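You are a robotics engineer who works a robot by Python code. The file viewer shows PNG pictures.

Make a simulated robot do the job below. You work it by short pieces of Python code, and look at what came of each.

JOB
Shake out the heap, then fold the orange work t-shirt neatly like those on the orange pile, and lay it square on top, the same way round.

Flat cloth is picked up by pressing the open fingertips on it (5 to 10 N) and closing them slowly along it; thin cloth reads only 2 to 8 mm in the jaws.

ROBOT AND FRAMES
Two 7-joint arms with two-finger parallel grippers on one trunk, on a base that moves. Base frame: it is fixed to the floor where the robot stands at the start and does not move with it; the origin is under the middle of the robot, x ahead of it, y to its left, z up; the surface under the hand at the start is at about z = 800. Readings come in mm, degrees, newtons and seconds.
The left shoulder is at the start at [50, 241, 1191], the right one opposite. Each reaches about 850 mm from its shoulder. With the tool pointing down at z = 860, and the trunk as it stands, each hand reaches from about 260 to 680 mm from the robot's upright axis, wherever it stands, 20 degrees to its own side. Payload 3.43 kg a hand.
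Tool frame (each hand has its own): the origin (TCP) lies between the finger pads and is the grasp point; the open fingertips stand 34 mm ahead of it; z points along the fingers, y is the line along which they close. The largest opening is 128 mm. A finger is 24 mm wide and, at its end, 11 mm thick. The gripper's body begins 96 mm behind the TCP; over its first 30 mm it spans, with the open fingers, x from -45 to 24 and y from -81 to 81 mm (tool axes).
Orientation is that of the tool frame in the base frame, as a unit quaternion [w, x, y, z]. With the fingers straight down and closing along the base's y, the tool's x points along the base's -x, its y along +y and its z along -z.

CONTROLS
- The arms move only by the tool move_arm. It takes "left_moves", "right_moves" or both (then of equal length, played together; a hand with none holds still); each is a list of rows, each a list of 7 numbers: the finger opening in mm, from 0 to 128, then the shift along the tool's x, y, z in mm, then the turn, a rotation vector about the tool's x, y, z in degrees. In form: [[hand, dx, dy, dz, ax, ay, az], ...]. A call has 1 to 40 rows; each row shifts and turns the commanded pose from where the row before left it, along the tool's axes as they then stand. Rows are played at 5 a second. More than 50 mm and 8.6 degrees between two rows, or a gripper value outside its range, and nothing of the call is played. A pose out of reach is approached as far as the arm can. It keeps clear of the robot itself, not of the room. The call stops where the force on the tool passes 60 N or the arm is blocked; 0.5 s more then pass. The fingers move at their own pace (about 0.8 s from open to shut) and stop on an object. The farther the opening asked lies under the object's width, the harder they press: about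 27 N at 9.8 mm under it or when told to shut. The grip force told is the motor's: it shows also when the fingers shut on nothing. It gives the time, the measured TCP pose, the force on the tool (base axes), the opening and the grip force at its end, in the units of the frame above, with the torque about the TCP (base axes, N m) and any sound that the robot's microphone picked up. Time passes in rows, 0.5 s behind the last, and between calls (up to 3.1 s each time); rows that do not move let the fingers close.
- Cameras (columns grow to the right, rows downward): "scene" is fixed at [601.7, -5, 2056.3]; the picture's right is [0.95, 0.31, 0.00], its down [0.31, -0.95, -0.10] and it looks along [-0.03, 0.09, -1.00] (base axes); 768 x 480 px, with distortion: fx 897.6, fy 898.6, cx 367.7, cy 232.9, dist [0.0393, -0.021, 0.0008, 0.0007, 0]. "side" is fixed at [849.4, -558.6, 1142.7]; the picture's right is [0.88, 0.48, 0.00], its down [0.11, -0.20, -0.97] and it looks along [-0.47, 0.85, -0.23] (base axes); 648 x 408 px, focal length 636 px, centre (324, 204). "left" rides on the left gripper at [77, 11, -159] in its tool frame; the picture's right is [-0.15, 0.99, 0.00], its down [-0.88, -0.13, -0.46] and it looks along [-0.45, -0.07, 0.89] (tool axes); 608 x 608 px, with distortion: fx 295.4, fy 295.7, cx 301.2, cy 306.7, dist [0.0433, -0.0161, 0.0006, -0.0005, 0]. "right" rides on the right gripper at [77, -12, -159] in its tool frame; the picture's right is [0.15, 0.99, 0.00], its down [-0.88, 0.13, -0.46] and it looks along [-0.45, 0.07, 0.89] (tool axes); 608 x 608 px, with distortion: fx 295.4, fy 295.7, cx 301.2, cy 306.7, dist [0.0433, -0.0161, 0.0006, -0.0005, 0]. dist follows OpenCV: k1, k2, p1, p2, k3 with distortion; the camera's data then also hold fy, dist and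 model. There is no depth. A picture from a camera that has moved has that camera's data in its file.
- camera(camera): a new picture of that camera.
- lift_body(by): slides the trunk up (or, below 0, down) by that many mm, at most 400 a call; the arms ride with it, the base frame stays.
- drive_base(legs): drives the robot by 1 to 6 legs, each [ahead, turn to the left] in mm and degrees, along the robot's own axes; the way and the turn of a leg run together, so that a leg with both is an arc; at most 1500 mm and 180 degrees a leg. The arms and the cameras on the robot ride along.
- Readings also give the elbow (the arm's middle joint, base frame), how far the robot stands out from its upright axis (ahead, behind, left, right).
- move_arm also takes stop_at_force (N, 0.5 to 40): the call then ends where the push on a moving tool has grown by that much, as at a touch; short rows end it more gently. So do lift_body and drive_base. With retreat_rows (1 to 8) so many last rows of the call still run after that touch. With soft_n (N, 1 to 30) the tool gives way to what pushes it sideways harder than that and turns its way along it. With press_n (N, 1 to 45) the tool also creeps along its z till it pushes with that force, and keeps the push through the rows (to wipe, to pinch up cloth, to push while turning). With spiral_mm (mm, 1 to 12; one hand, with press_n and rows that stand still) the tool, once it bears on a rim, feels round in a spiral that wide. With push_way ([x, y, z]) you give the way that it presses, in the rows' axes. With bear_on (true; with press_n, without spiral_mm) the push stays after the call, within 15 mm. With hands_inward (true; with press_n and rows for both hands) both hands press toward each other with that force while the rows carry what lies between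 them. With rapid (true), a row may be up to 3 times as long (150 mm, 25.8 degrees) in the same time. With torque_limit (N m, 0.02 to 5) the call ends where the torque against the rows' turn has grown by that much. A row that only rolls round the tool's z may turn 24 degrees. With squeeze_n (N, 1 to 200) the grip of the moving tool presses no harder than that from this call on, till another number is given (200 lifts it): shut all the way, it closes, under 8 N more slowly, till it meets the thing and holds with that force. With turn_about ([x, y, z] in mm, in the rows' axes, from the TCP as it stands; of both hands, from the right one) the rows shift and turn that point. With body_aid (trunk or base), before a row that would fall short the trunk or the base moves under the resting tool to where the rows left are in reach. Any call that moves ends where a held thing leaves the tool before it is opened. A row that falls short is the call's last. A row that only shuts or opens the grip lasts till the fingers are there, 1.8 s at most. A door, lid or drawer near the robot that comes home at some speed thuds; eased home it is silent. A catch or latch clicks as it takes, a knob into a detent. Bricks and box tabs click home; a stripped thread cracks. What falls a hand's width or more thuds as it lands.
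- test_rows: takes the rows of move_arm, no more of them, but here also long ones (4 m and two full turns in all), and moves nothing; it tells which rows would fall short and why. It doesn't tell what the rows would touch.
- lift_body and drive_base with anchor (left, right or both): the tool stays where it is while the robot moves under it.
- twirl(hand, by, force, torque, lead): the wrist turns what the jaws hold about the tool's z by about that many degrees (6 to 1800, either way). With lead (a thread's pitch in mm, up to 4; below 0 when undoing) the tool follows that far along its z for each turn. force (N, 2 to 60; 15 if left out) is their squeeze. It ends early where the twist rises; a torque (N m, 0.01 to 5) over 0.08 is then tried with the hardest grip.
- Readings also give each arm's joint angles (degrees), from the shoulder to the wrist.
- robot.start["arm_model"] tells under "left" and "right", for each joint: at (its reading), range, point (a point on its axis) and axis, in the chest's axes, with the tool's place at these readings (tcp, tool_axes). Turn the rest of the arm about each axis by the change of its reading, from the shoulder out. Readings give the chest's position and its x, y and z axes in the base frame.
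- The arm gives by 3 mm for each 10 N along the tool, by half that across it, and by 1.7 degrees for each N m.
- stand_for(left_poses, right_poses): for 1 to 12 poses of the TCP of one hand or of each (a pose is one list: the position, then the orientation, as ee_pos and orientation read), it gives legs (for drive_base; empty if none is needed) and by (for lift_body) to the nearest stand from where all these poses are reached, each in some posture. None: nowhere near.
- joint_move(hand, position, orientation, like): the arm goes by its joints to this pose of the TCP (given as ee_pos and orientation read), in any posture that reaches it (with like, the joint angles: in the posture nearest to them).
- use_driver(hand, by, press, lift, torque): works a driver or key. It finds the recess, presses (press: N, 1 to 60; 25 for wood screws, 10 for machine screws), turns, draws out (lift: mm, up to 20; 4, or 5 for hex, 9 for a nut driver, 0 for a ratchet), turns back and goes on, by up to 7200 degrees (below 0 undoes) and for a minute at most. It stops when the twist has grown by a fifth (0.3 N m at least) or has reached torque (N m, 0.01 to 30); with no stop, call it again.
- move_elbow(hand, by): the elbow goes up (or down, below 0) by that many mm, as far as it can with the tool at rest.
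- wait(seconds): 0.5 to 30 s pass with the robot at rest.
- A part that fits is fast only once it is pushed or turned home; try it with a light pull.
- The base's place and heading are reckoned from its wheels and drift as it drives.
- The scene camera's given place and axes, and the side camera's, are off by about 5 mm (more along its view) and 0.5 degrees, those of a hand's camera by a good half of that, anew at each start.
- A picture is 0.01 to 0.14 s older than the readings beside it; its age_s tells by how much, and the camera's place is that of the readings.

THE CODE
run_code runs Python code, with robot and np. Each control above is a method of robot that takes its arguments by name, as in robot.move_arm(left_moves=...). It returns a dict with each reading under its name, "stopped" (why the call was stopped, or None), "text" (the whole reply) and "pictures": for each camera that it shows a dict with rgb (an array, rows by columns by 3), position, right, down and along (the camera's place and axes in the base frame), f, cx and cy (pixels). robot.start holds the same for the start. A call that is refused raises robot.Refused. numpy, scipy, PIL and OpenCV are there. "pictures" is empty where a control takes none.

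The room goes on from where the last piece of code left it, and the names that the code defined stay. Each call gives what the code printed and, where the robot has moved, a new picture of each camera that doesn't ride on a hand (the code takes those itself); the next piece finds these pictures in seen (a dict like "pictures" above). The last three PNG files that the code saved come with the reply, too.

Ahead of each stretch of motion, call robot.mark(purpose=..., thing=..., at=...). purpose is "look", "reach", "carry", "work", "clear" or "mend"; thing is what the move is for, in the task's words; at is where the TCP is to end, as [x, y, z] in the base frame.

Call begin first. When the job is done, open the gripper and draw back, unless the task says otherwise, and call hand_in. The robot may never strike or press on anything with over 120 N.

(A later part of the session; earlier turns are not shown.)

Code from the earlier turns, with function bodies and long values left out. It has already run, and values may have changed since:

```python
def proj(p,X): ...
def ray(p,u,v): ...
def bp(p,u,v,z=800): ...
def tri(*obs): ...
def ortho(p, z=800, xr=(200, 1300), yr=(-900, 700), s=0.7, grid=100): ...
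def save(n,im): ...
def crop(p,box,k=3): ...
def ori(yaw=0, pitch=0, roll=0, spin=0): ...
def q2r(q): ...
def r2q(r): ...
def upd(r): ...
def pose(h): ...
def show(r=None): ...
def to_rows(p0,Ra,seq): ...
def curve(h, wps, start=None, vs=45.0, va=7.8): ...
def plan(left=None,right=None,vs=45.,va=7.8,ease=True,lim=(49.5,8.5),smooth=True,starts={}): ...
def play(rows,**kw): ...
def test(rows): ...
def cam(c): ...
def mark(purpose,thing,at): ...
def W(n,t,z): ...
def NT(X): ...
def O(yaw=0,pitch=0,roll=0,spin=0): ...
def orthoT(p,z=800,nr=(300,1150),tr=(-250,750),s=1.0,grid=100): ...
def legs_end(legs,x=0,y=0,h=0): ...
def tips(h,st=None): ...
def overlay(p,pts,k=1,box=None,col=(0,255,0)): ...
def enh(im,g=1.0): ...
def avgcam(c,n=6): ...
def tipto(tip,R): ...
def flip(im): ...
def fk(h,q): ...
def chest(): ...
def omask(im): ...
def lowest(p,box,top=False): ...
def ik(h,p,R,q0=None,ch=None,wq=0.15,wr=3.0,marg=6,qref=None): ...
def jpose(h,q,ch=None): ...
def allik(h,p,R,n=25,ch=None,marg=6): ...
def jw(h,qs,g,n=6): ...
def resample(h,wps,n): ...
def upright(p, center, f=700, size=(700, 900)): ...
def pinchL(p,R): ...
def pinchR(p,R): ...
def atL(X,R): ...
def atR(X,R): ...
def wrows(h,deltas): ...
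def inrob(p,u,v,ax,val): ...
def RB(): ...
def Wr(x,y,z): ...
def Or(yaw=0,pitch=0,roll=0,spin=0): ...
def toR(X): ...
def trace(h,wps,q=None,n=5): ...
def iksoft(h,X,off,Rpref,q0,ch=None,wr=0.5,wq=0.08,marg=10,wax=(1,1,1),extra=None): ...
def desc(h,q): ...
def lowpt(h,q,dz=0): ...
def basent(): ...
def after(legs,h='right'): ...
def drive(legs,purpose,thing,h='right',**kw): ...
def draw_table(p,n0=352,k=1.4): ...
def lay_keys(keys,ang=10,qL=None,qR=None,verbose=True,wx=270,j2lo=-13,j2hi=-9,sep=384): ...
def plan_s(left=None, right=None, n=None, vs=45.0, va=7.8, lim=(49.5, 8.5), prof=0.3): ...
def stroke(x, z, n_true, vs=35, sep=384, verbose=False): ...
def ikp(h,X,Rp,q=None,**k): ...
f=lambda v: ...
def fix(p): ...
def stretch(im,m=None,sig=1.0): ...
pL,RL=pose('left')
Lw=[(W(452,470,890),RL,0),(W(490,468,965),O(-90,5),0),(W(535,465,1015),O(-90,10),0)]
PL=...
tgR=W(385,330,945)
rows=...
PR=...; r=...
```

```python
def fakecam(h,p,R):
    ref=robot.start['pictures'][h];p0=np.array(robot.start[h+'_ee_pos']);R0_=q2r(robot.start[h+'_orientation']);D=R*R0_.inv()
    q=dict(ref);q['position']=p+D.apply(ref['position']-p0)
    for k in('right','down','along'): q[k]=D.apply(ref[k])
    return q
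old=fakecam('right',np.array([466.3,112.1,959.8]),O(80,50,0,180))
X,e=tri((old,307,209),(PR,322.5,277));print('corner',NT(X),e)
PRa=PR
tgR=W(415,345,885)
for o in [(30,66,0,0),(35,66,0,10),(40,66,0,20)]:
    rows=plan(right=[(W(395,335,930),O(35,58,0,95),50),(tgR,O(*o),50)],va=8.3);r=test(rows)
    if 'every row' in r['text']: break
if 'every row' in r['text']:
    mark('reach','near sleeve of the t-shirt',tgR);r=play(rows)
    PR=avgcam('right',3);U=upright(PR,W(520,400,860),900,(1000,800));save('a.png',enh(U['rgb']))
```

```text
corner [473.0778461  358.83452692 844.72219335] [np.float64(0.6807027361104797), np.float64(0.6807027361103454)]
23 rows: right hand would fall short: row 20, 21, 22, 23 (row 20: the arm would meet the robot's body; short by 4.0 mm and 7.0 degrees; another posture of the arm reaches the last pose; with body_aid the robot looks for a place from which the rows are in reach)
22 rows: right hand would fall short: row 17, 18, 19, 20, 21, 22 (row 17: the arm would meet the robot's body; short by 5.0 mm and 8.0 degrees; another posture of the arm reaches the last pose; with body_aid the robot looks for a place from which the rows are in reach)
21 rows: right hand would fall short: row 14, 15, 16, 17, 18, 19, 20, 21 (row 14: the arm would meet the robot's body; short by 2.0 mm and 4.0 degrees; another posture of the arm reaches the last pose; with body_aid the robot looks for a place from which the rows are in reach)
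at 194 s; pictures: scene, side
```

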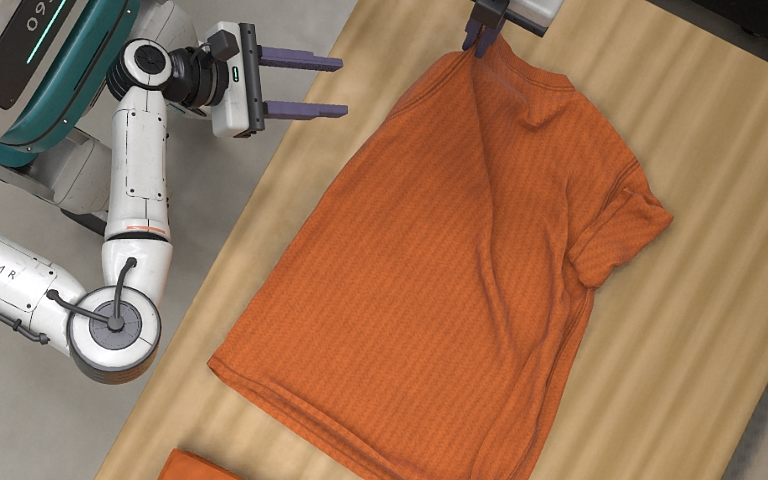

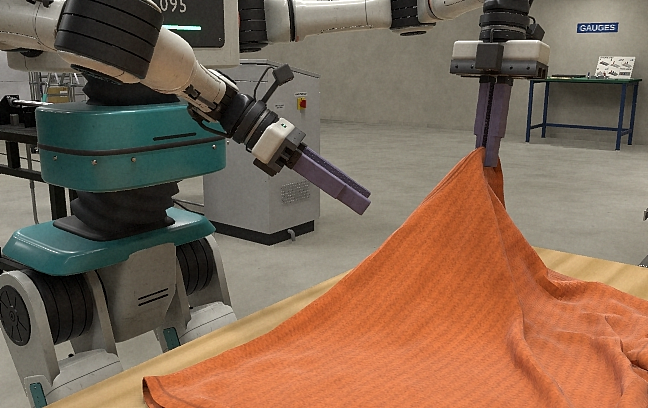

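```python
for tgR,o in [(W(425,385,885),(35,64,0,85)),(W(425,375,890),(40,62,0,90)),(W(425,360,890),(40,60,0,100))]:
    rows=plan(right=[(tgR,O(*o),50)],va=8.3);r=test(rows)
    if 'every row' in r['text']: break
if 'every row' in r['text']:
    mark('reach','near sleeve of the t-shirt',tgR);r=play(rows)
    PR=avgcam('right',3);U=upright(PR,W(520,410,860),900,(1000,800));save('a.png',enh(U['rgb']));print(NT(PR['position']))
```

```text
13 rows: right hand would fall short: row 10, 11, 12, 13 (row 10: the arm would meet the robot's body; short by 6.0 mm and 6.0 degrees; another posture of the arm reaches the last pose; with body_aid the robot looks for a place from which the rows are in reach)
13 rows: right hand would fall short: row 8, 9, 10, 11, 12, 13 (row 8: the arm would meet the robot's body; short by 5.0 mm and 5.0 degrees; another posture of the arm reaches the last pose; with body_aid the robot looks for a place from which the rows are in reach)
11 rows: right hand would fall short: row 7, 8, 9, 10, 11 (row 7: the arm would meet the robot's body; short by 6.0 mm and 6.0 degrees; another posture of the arm reaches the last pose; with body_aid the robot looks for a place from which the rows are in reach)
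at 194 s; pictures: scene, side
```

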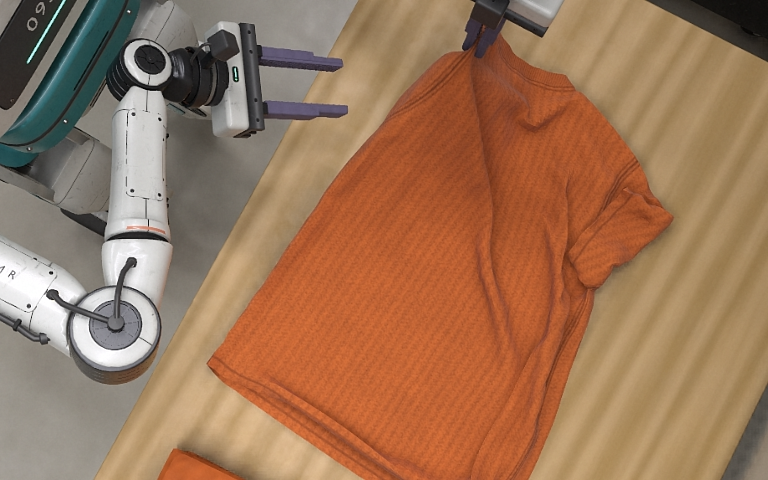

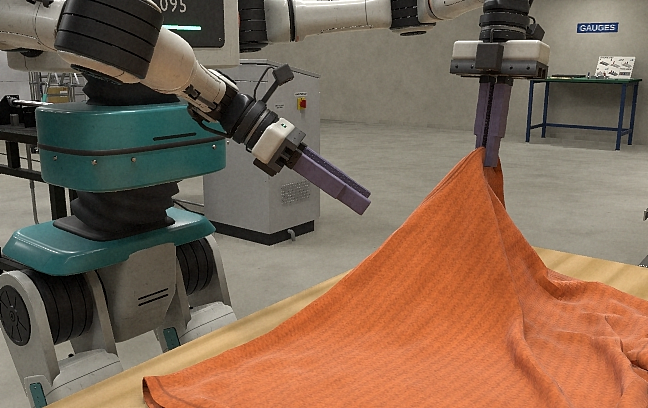

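```python
Lw=[(W(495,468,1018),O(-90,8),0),(W(520,460,975),O(-90,6,0),0),(W(590,448,915),O(-90,4,0),0),(W(655,440,872),O(-90,0,0),0)]
rows=plan_s(left=Lw,vs=32,prof=0.15);r=test(rows)
if 'every row' in r['text']:
    mark('work','pull out the near sleeve',Lw[-1][0]);r=play(rows)
    PR=cam('right');PL=cam('left');save('a.png',np.hstack([crop(x,(0,0,608,420),1.4) for x in(PL,PR)]))
```

```text
10 rows: every row is in reach
t 196.5 stopped None base [43.8, 212.2, -9.5] trunk [-362.0, 39.0]
  left [720.7, 321.1, 872.3] z [ 0. -0. -1.] y [ 0.98 -0.17  0.  ] F [0.1, 0.2, 0.1] w 4.9 gf 24.2 J [83.1, 9.8, -94.3, 23.3, 92.4, -81.5, -77.0] el [439.0, 420.0, 1151.0]
  right [435.4, 259.3, 945.1] z [ 0.75  0.35 -0.57] y [ 0.42 -0.91  0.  ] F [-1.7, -0.7, 1.4] w 49.7 gf 0.0 J [85.5, 4.7, -110.3, 124.6, -162.1, 80.4, 100.5] el [355.0, -96.0, 1159.0]
at 197 s; pictures: scene, side, a.png
```

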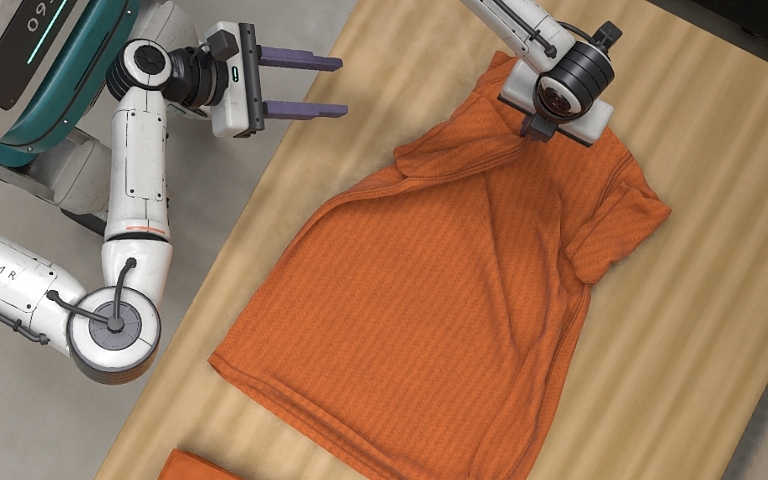

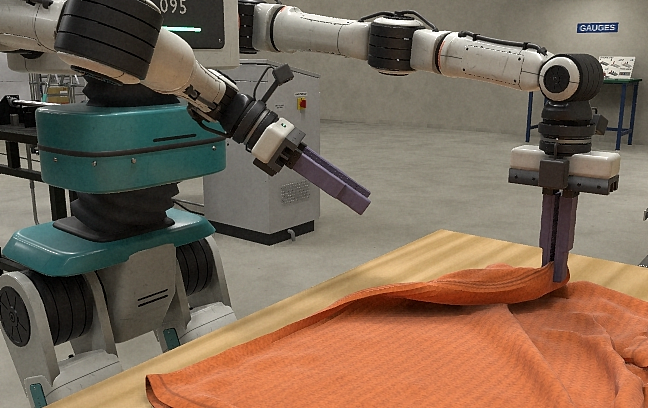

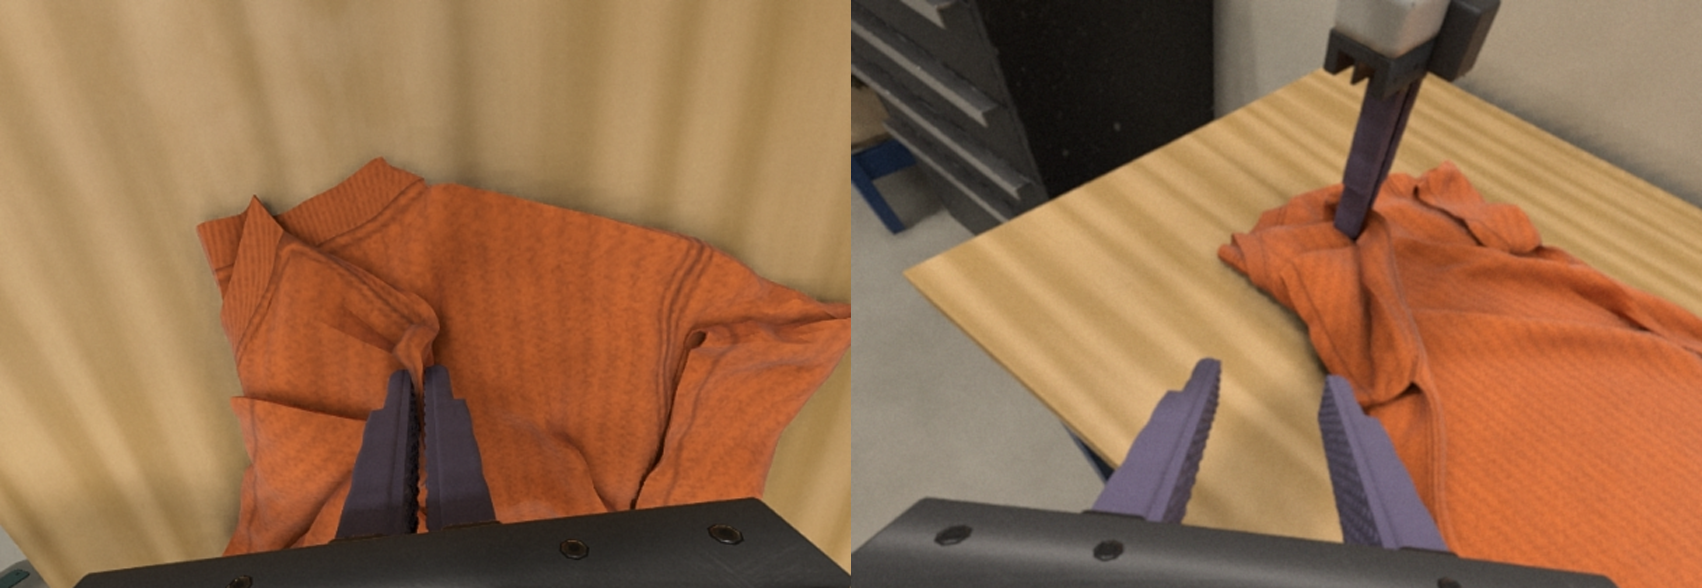

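```python
Lw=[(W(575,452,874),O(-90,0,0),0)]
rows=plan_s(left=Lw,vs=22,prof=0.2)
mark('work','pull out the near sleeve',Lw[-1][0]);r=play(rows)
PR=avgcam('right',3);PL=avgcam('left',3);SC=avgcam('scene',3)
save('a.png',np.hstack([enh(crop(PL,(60,100,380,400),2.6)),enh(crop(PR,(200,110,480,410),2.6))]))
save('o1.png',enh(orthoT(fix(SC),820,(380,720),(180,600),2.2,50)))
```

```text
t 198.0 stopped None base [43.8, 212.2, -9.5] trunk [-362.0, 39.0]
  left [644.2, 346.7, 873.9] z [-0.  0. -1.] y [ 0.99 -0.17 -0.  ] F [0.1, 0.4, -0.7] w 4.8 gf 24.3 J [85.1, 32.8, -97.3, 68.3, 89.8, -79.5, -54.5] el [423.0, 542.0, 1166.1]
  right [435.4, 259.2, 945.1] z [ 0.74  0.35 -0.57] y [ 0.43 -0.9   0.  ] F [-0.9, -0.6, 0.8] w 49.7 gf 0.1 J [85.4, 4.8, -110.5, 124.5, -162.4, 80.3, 100.6] el [355.0, -96.0, 1159.0]
at 198 s; pictures: scene, side, a.png, o1.png
```

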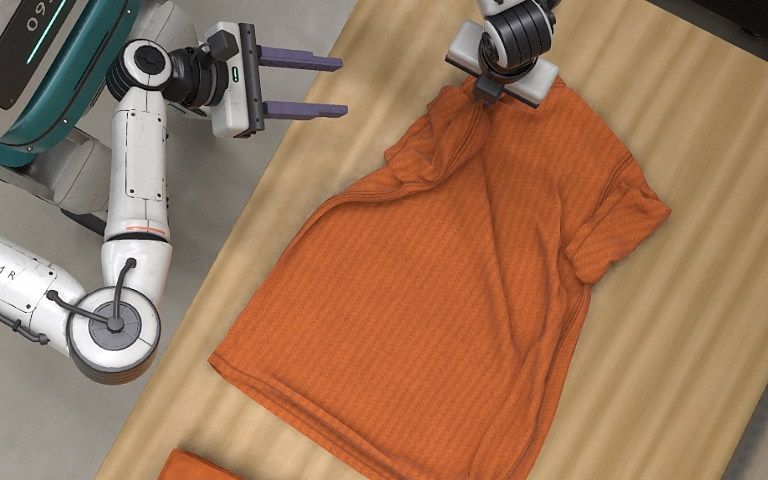

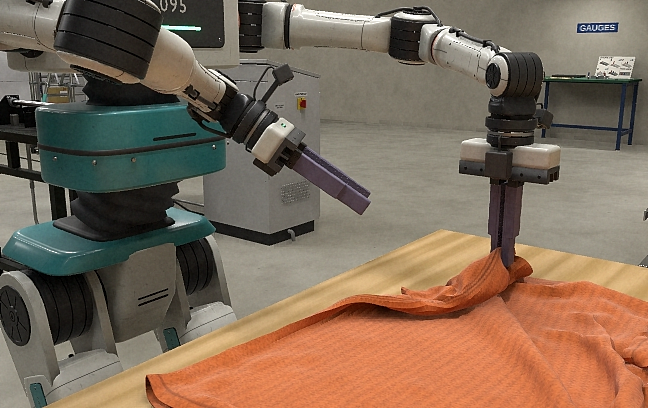

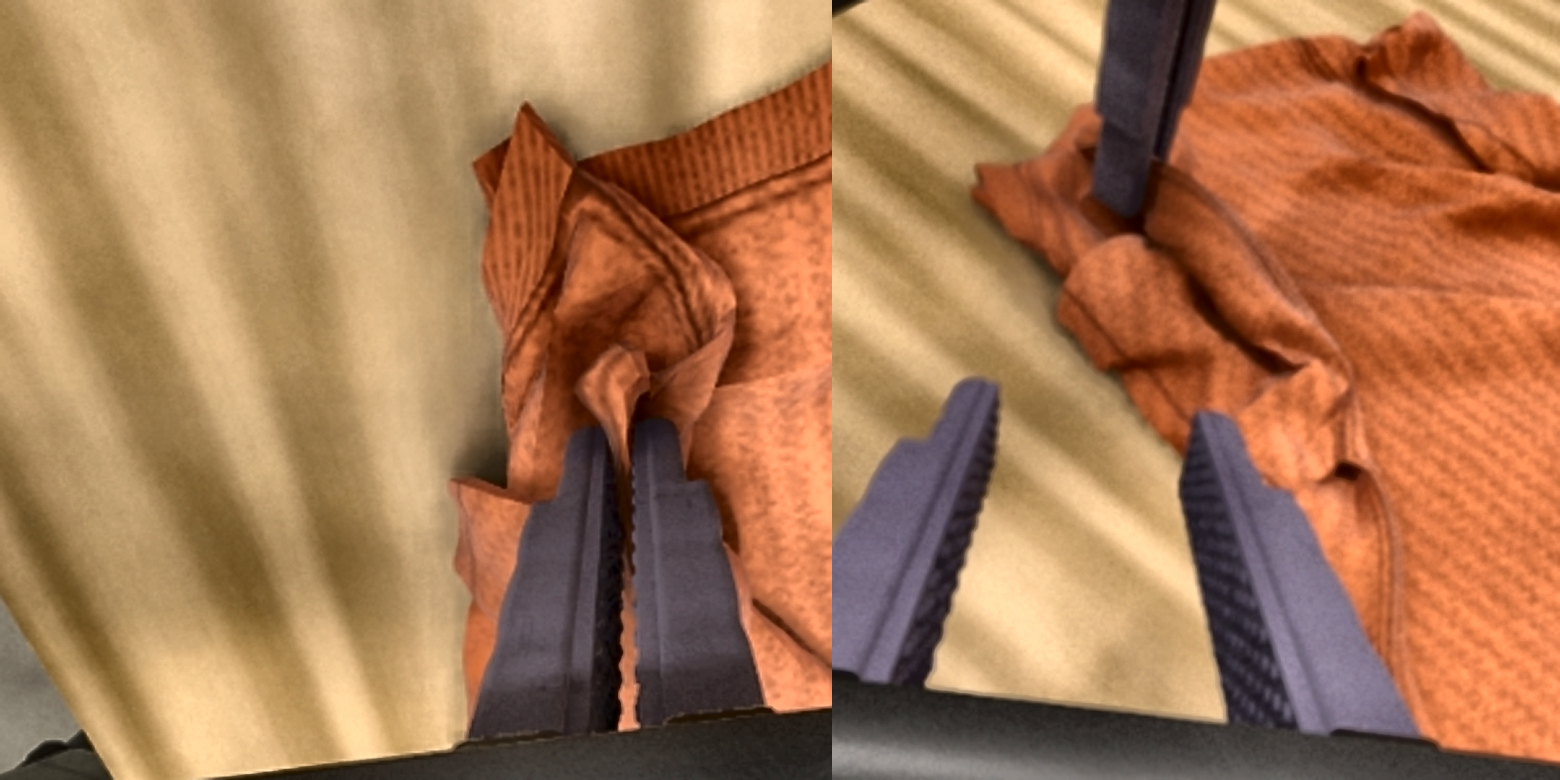

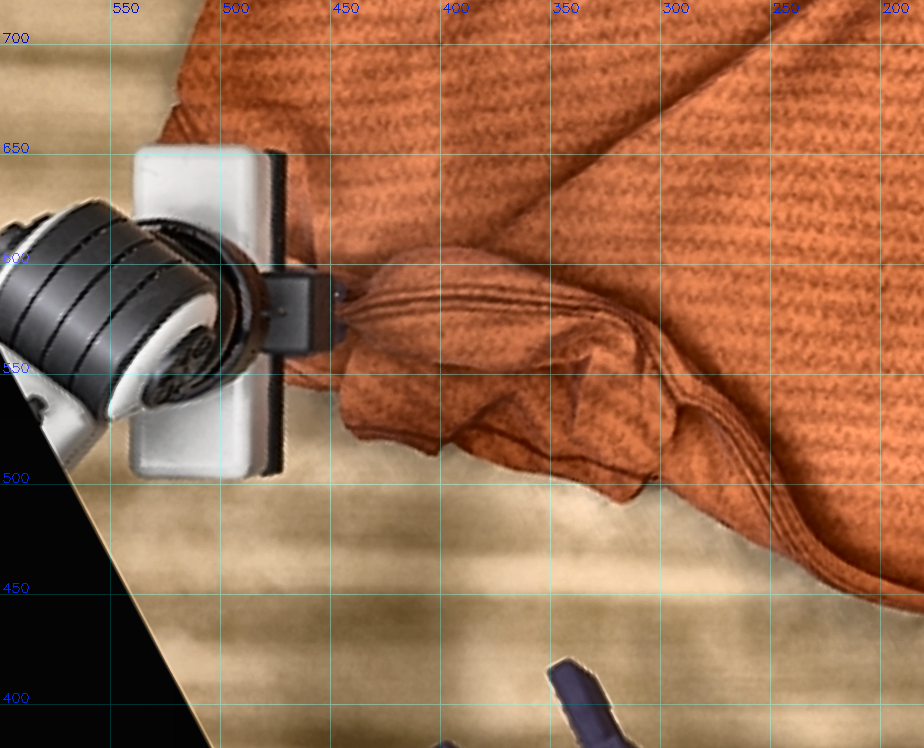

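```python
pL,RL=pose('left')
Lw=[(pL+[0,0,12],RL,24),(W(560,452,945),O(-70,0),50),(W(522,442,915),O(0,0),56)]
Rw=[(W(395,290,965),O(45,50,0,180),50),(W(440,80,975),O(80,20,0,180),50),(W(462,-38,915),O(90,0,0,180),50)]
rows=plan(left=Lw,right=Rw,vs=46,va=8.2)
rows={'left_moves':[[24,0,0,0,0,0,0]]+rows['left_moves'],'right_moves':[[50,0,0,0,0,0,0]]+rows['right_moves']}
r=test(rows)
if 'every row' in r['text']:
    mark('reach','near cuff and hem corner of the t-shirt',Lw[-1][0]);r=play(rows)
    PR=avgcam('right',3);PL=avgcam('left',3);SC=avgcam('scene',3)
    save('a.png',np.hstack([enh(crop(x,(130,100,480,400),2.4)) for x in(PL,PR)]))
    save('o1.png',np.hstack([enh(orthoT(PL,815,(440,640),(340,540),4,20)),enh(orthoT(PR,803,(380,580),(-140,60),4,20))]))
```

```text
18 rows: every row is in reach
t 202.3 stopped None base [43.8, 212.2, -9.5] trunk [-362.0, 39.0]
  left [590.0, 346.2, 914.7] z [ 0.  0. -1.] y [0.17 0.99 0.  ] F [-0.7, -0.1, 0.3] w 55.9 gf 0.1 J [90.5, 40.8, -97.9, 87.5, 90.5, -82.5, 46.5] el [407.0, 581.0, 1190.0]
  right [447.6, -116.5, 913.9] z [-0.  0. -1.] y [ 0.99 -0.17 -0.  ] F [-1.1, -0.3, -0.6] w 49.7 gf 0.1 J [109.8, 47.6, -123.6, 104.3, -81.0, 69.1, -38.6] el [225.0, -288.0, 1255.0]
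at 202 s; pictures: scene, side, a.png, o1.png
```

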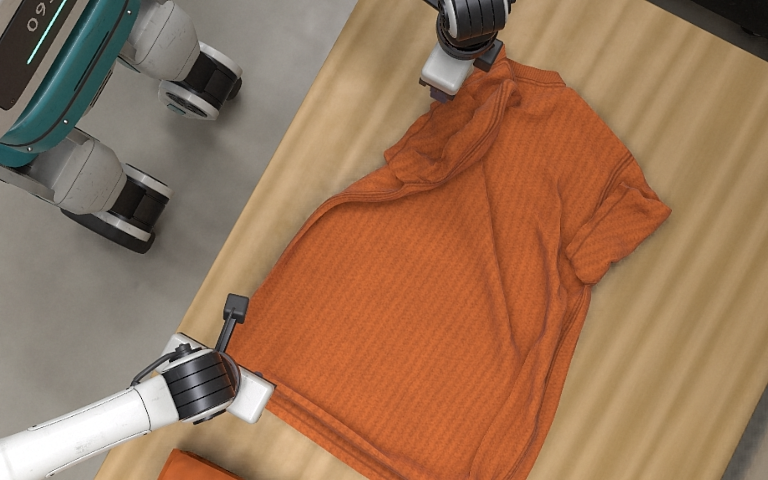

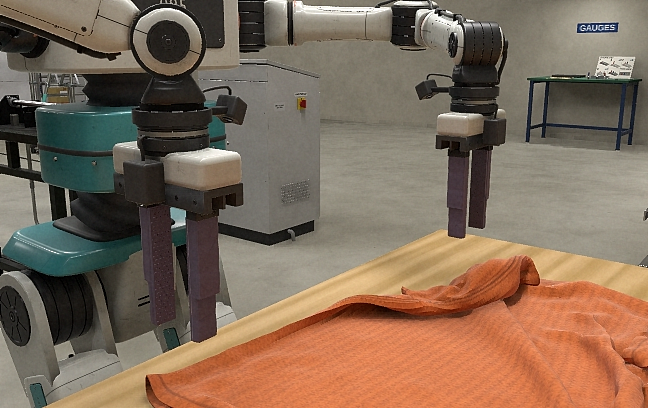

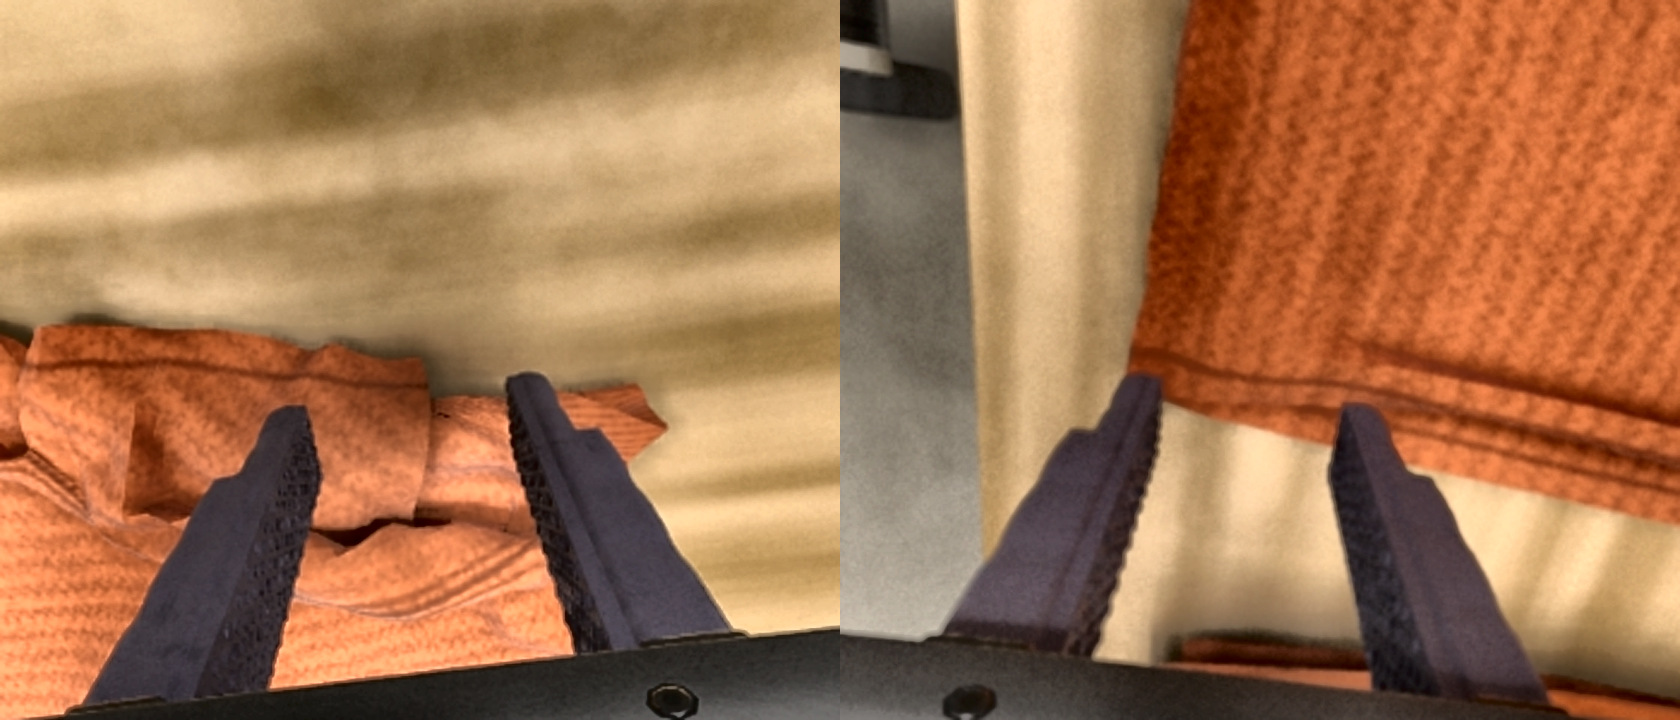

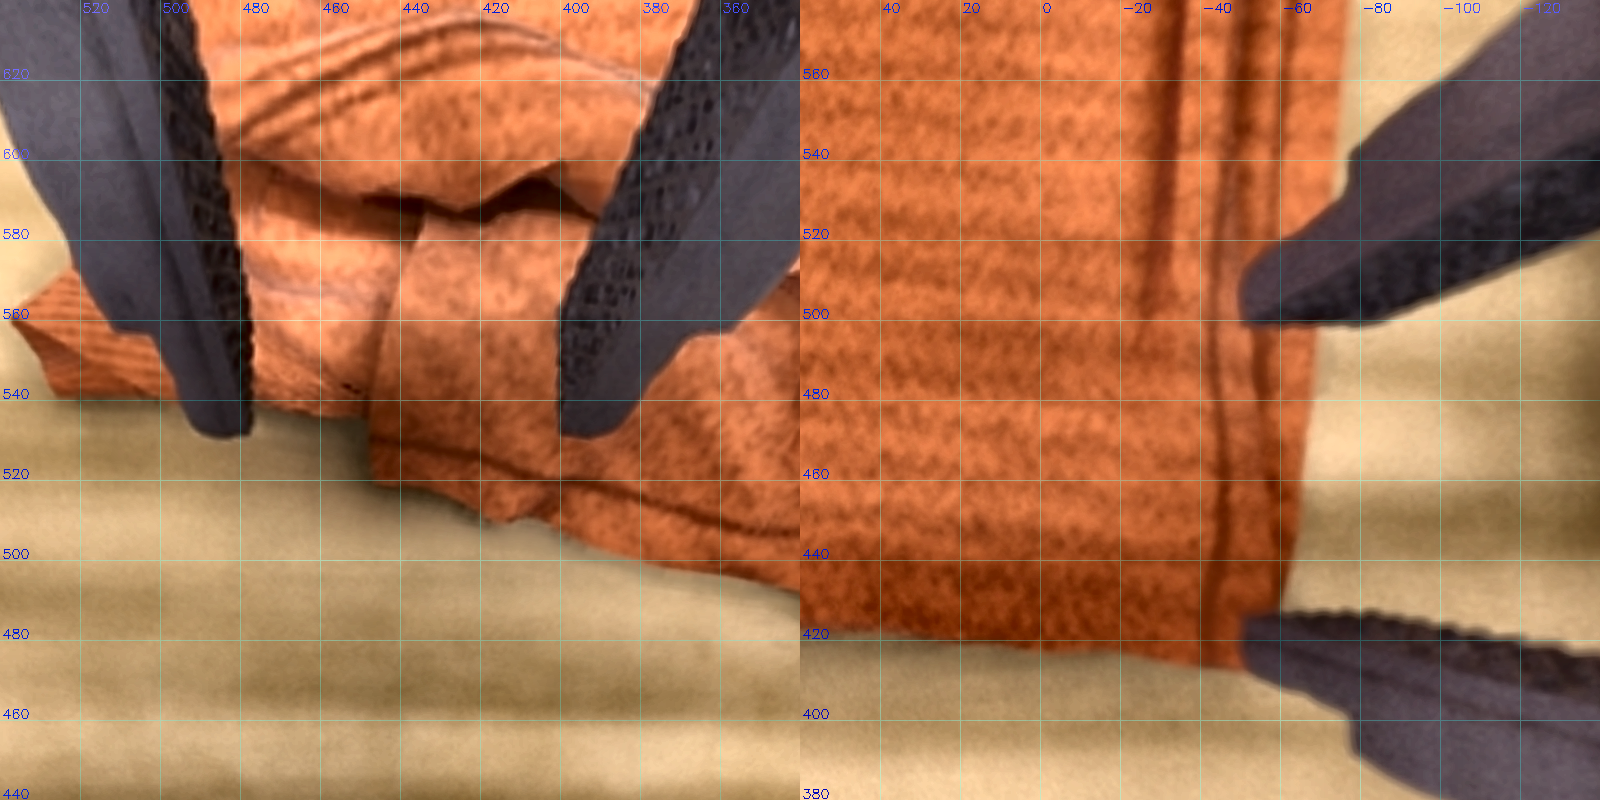

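```python
SD=cam('side')
X,e=tri((SD,146,376),(fix(SC),208,361));print('hem corner',NT(X),e)
X,e=tri((PL,130+422/2.4,100+360/2.4),(fix(seen['scene']),443,87));print('cuff?',NT(X),e)
def close_rows(w0,shift=0,n=4):
    ws=np.linspace(w0,8,n+1)[1:];rows=[[w0,0,0,0,0,0,0]]
    for w in ws: rows.append([float(w),0,shift/n,0,0,0,0])
    return rows+[[0,0,0,0,0,0,0],[0,0,0,0,0,0,0]]
tL=W(521,432,839);tR=W(433,-37,839)
rows=plan(left=[(tL+[0,0,35],O(0,0),50),(tL,O(0,0),50)],right=[(tR+[0,0,35],O(-90,0),50),(tR,O(-90,0),50)],vs=28)
mark('reach','near cuff and hem corner of the t-shirt',tL);r=play(rows)
PL1=cam('left');PR1=cam('right')
r=play({'left_moves':close_rows(50,0),'right_moves':close_rows(50,0)},press_n=6,squeeze_n=30)
PL=cam('left');PR=cam('right')
save('a.png',np.vstack([np.hstack([enh(crop(x,(150,150,450,390),2.4)) for x in pr]) for pr in((PL1,PR1),(PL,PR))]))
```

```text
hem corner [414.0337726  -51.81173249 815.89029159] [np.float64(0.6598789238890672), np.float64(0.6598789238890973)]
cuff? [522.69910055 444.68487907 800.6291949 ] [np.float64(2.9247692580135602), np.float64(2.9247692580136744)]
t 203.6 stopped None base [43.8, 212.2, -9.5] trunk [-362.0, 39.0]
  left [587.3, 335.3, 839.3] z [-0.   -0.01 -1.  ] y [ 0.17  0.99 -0.01] F [-0.1, -0.4, -0.4] w 49.8 gf 0.0 J [83.6, 37.5, -101.5, 83.4, 87.1, -73.9, 46.6] el [413.0, 566.0, 1159.0]
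  right [420.0, -110.4, 839.5] z [-0.  0. -1.] y [ 0.98 -0.17 -0.  ] F [-0.6, 1.7, 0.8] w 49.7 gf 0.1 J [99.4, 48.9, -124.2, 107.4, -92.0, 62.4, -32.4] el [227.0, -293.0, 1215.0]
t 212.1 stopped None base [43.8, 212.2, -9.5] trunk [-362.0, 39.0]
  left [587.6, 333.8, 836.6] z [ 0.   -0.02 -1.  ] y [ 0.18  0.98 -0.02] F [-1.5, -1.5, 6.6] w 4.8 gf 5.4 J [82.9, 37.7, -101.1, 83.4, 86.6, -73.2, 46.1] el [412.0, 567.0, 1156.0]
  right [421.2, -110.6, 836.8] z [ 0.01  0.   -1.  ] y [ 0.98 -0.17  0.01] F [2.2, 1.0, 5.6] w 4.6 gf 20.6 J [98.7, 49.0, -124.0, 107.3, -92.9, 61.8, -32.1] el [227.0, -294.0, 1213.0]
at 212 s; pictures: scene, side, a.png
```

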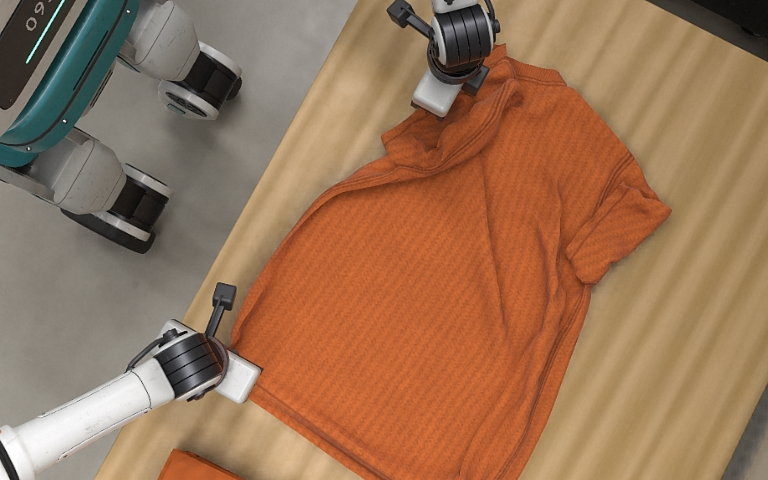

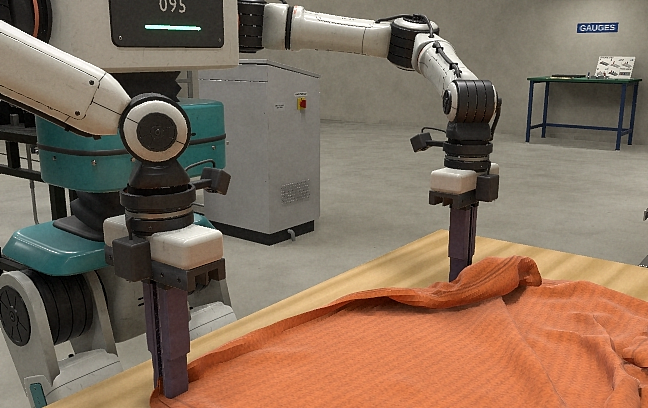

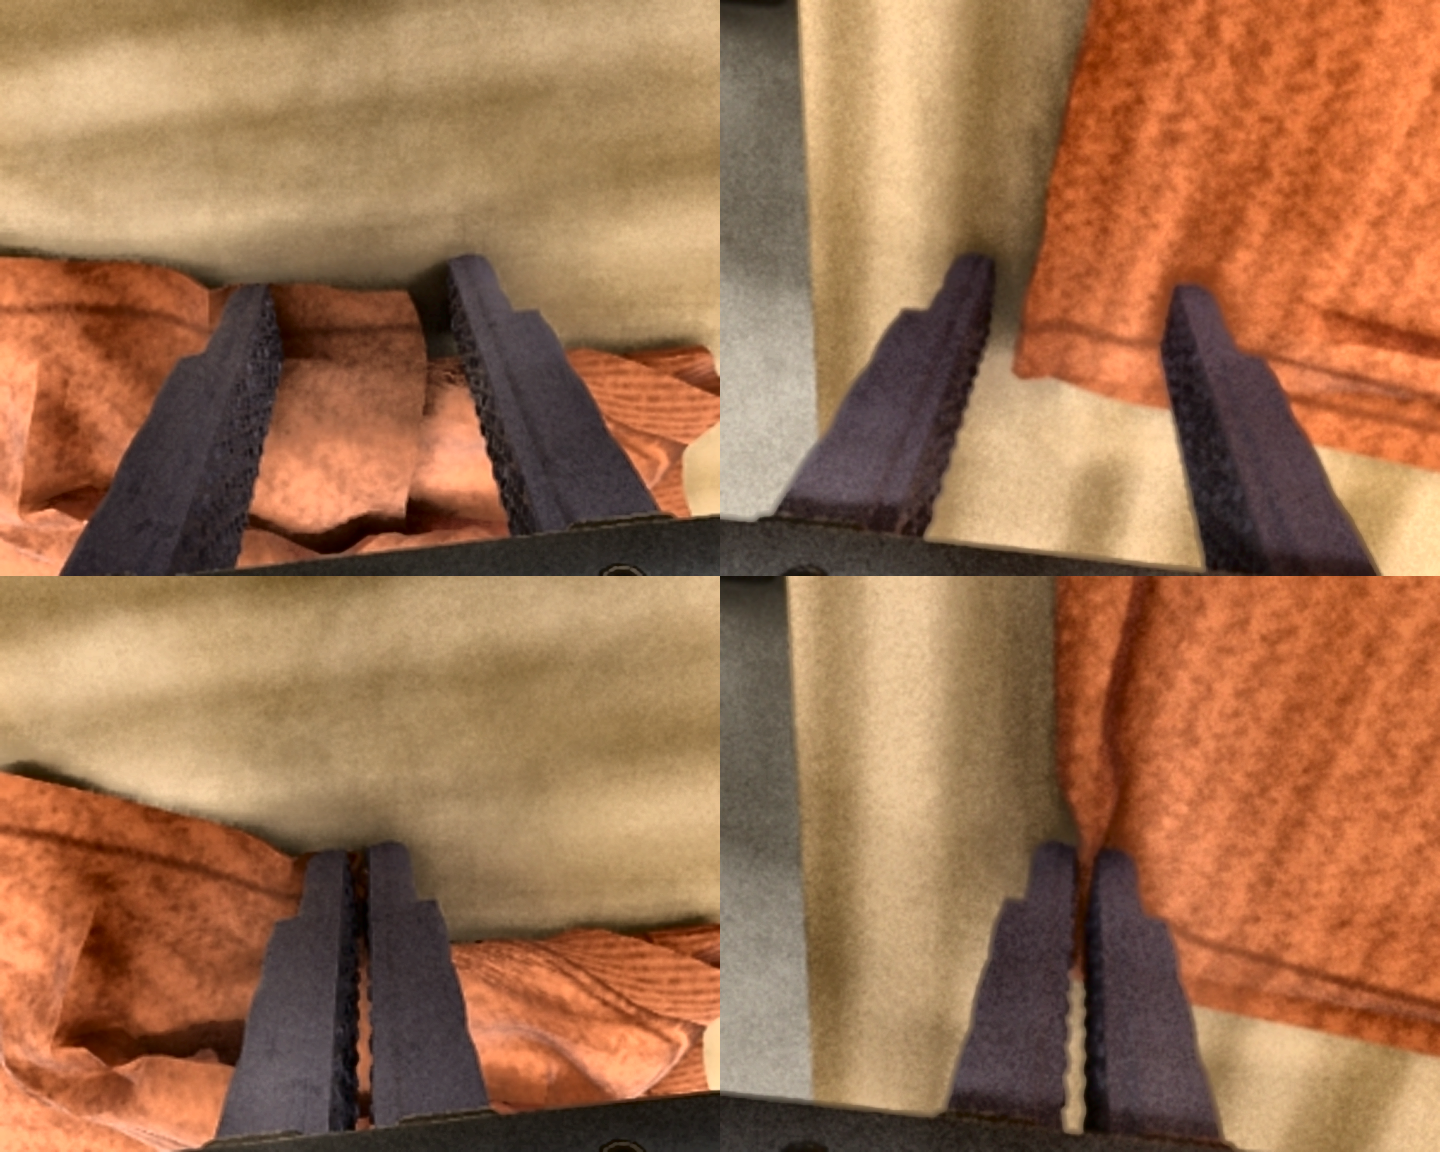

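```python
def TP(n,t,ztip,R,g=0): return (tipto(W(n,t,ztip),R),R,g)
Lw=[TP(512,432,835,O(0,0)),TP(420,425,880,O(-8,-4)),TP(335,412,860,O(-18,-10)),TP(292,408,835,O(-25,-14))]
Rw=[TP(433,-38,815,O(-90,0)),TP(436,-60,825,O(-90,0)),TP(440,-82,822,O(-90,0)),TP(440,-88,820,O(-90,0))]
rows=plan_s(left=Lw,right=Rw,vs=30,prof=0.2);r=test(rows)
if 'every row' in r['text']:
    mark('work','spread the t-shirt flat',Lw[-1][0]);r=play(rows)
    SC=avgcam('scene',3);PL=cam('left');PR=cam('right')
    save('o1.png',orthoT(fix(SC),803,(250,1000),(-200,650),1.2,50))
    save('a.png',np.hstack([crop(x,(0,0,608,420),1.4) for x in(PL,PR)]))
```

```text
12 rows: every row is in reach
t 217.0 stopped None base [43.8, 212.2, -9.5] trunk [-362.0, 39.0]
  left [363.9, 347.4, 864.0] z [-0.2   0.15 -0.97] y [0.57 0.82 0.01] F [1.8, -0.4, 0.4] w 4.1 gf 3.4 J [85.7, 45.2, -105.8, 124.0, 88.4, -85.0, 53.9] el [394.0, 603.0, 1168.0]
  right [417.4, -162.2, 850.8] z [-0.01 -0.   -1.  ] y [ 0.98 -0.18 -0.01] F [-0.6, 1.9, -0.2] w 4.5 gf 20.4 J [101.7, 55.8, -124.8, 105.4, -89.9, 64.5, -41.9] el [195.0, -313.0, 1218.0]
at 217 s; pictures: scene, side, o1.png, a.png
```

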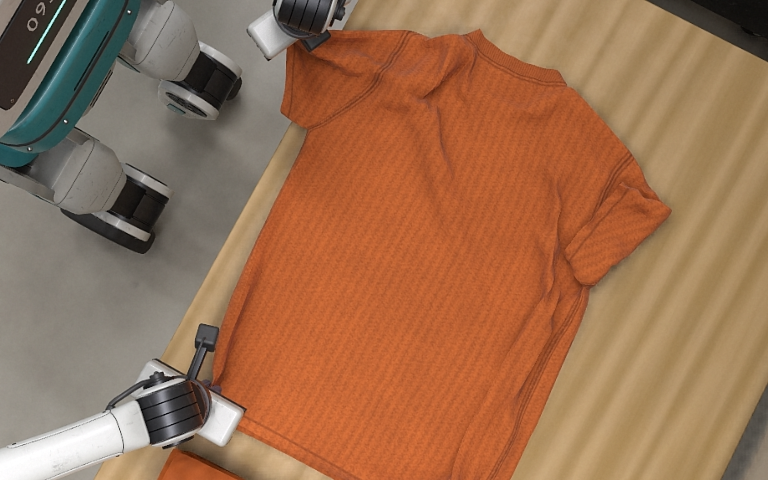

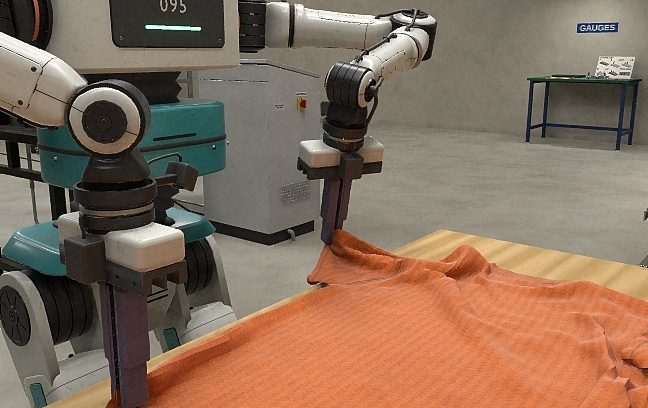

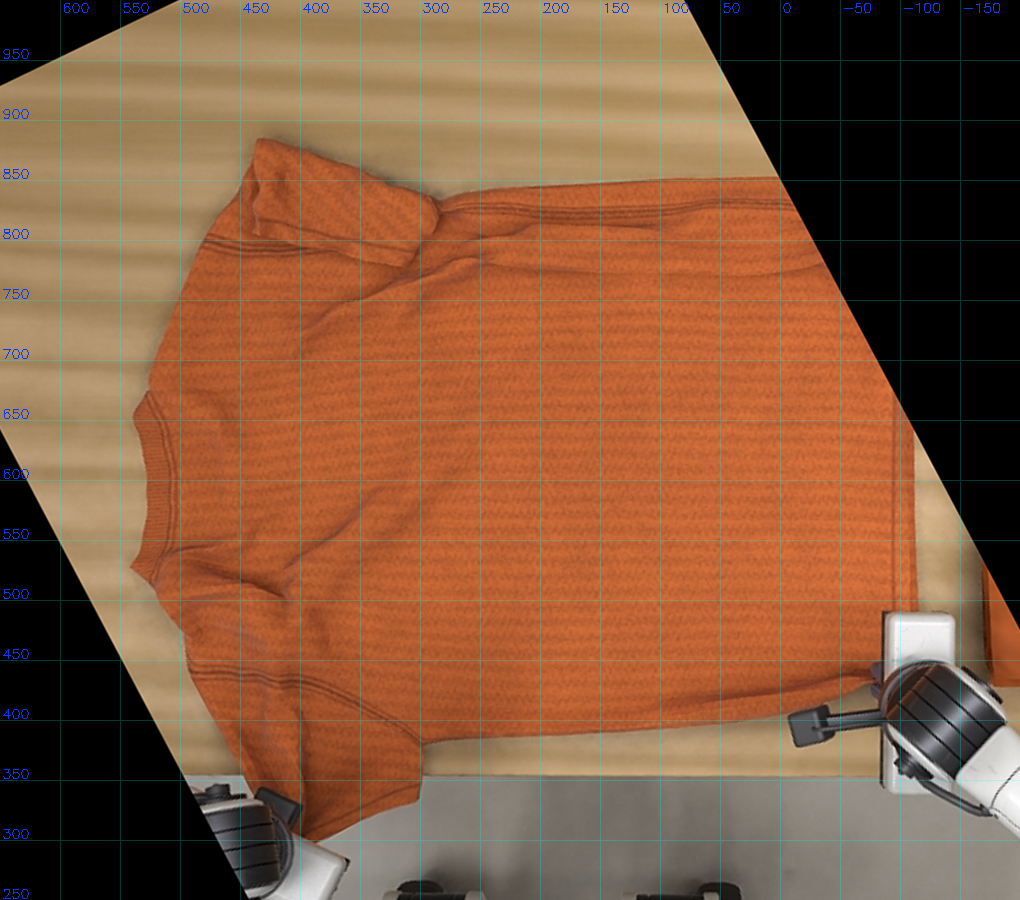

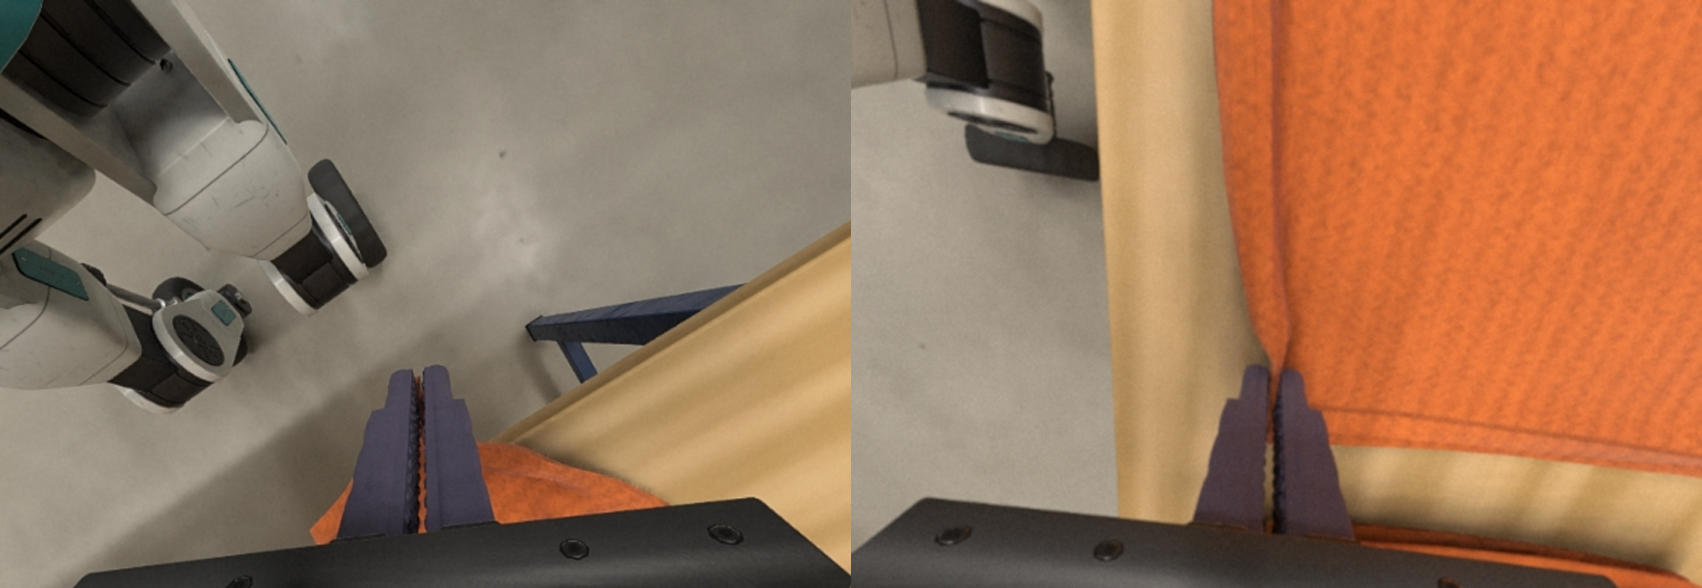

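```python
mark('work','spread the t-shirt flat',TP(252,414,825,O(-25,-20))[0])
r=play({'left_moves':[[0,0,0,0,0,0,0]]},squeeze_n=27)
Lw=[TP(252,414,825,O(-25,-20))]
rows=plan_s(left=Lw,vs=15,prof=0.2);r=test(rows)
if 'every row' in r['text']:
    r=play(rows)
    SC=avgcam('scene',3)
    save('o1.png',orthoT(fix(SC),803,(220,1000),(-200,650),1.2,50))
```

```text
t 217.3 stopped None base [43.8, 212.2, -9.5] trunk [-362.0, 39.0]
  left [363.7, 347.5, 864.0] z [-0.2   0.15 -0.97] y [0.57 0.82 0.01] F [2.0, -0.3, -0.1] w 4.1 gf 3.3 J [85.7, 45.2, -105.8, 124.1, 88.3, -85.1, 53.7] el [394.0, 602.0, 1168.0]
  right [417.4, -162.0, 850.9] z [-0.01 -0.   -1.  ] y [ 0.98 -0.18 -0.01] F [-0.5, 1.8, -0.2] w 4.5 gf 20.3 J [101.7, 55.7, -124.8, 105.5, -89.9, 64.5, -41.8] el [195.0, -313.0, 1218.0]
4 rows: every row is in reach
t 218.5 stopped None base [43.8, 212.2, -9.5] trunk [-362.0, 39.0]
  left [329.1, 358.2, 857.1] z [-0.28  0.19 -0.94] y [ 0.57  0.82 -0.  ] F [1.8, -0.7, -0.4] w 4.1 gf 3.2 J [83.6, 45.0, -107.0, 126.0, 90.3, -86.4, 55.7] el [393.0, 602.0, 1159.0]
  right [417.4, -161.8, 851.0] z [-0.01 -0.   -1.  ] y [ 0.98 -0.17 -0.01] F [-0.1, 2.2, -0.1] w 4.5 gf 20.9 J [101.7, 55.7, -124.8, 105.4, -89.9, 64.5, -41.9] el [195.0, -313.0, 1218.0]
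at 219 s; pictures: scene, side, o1.png
```

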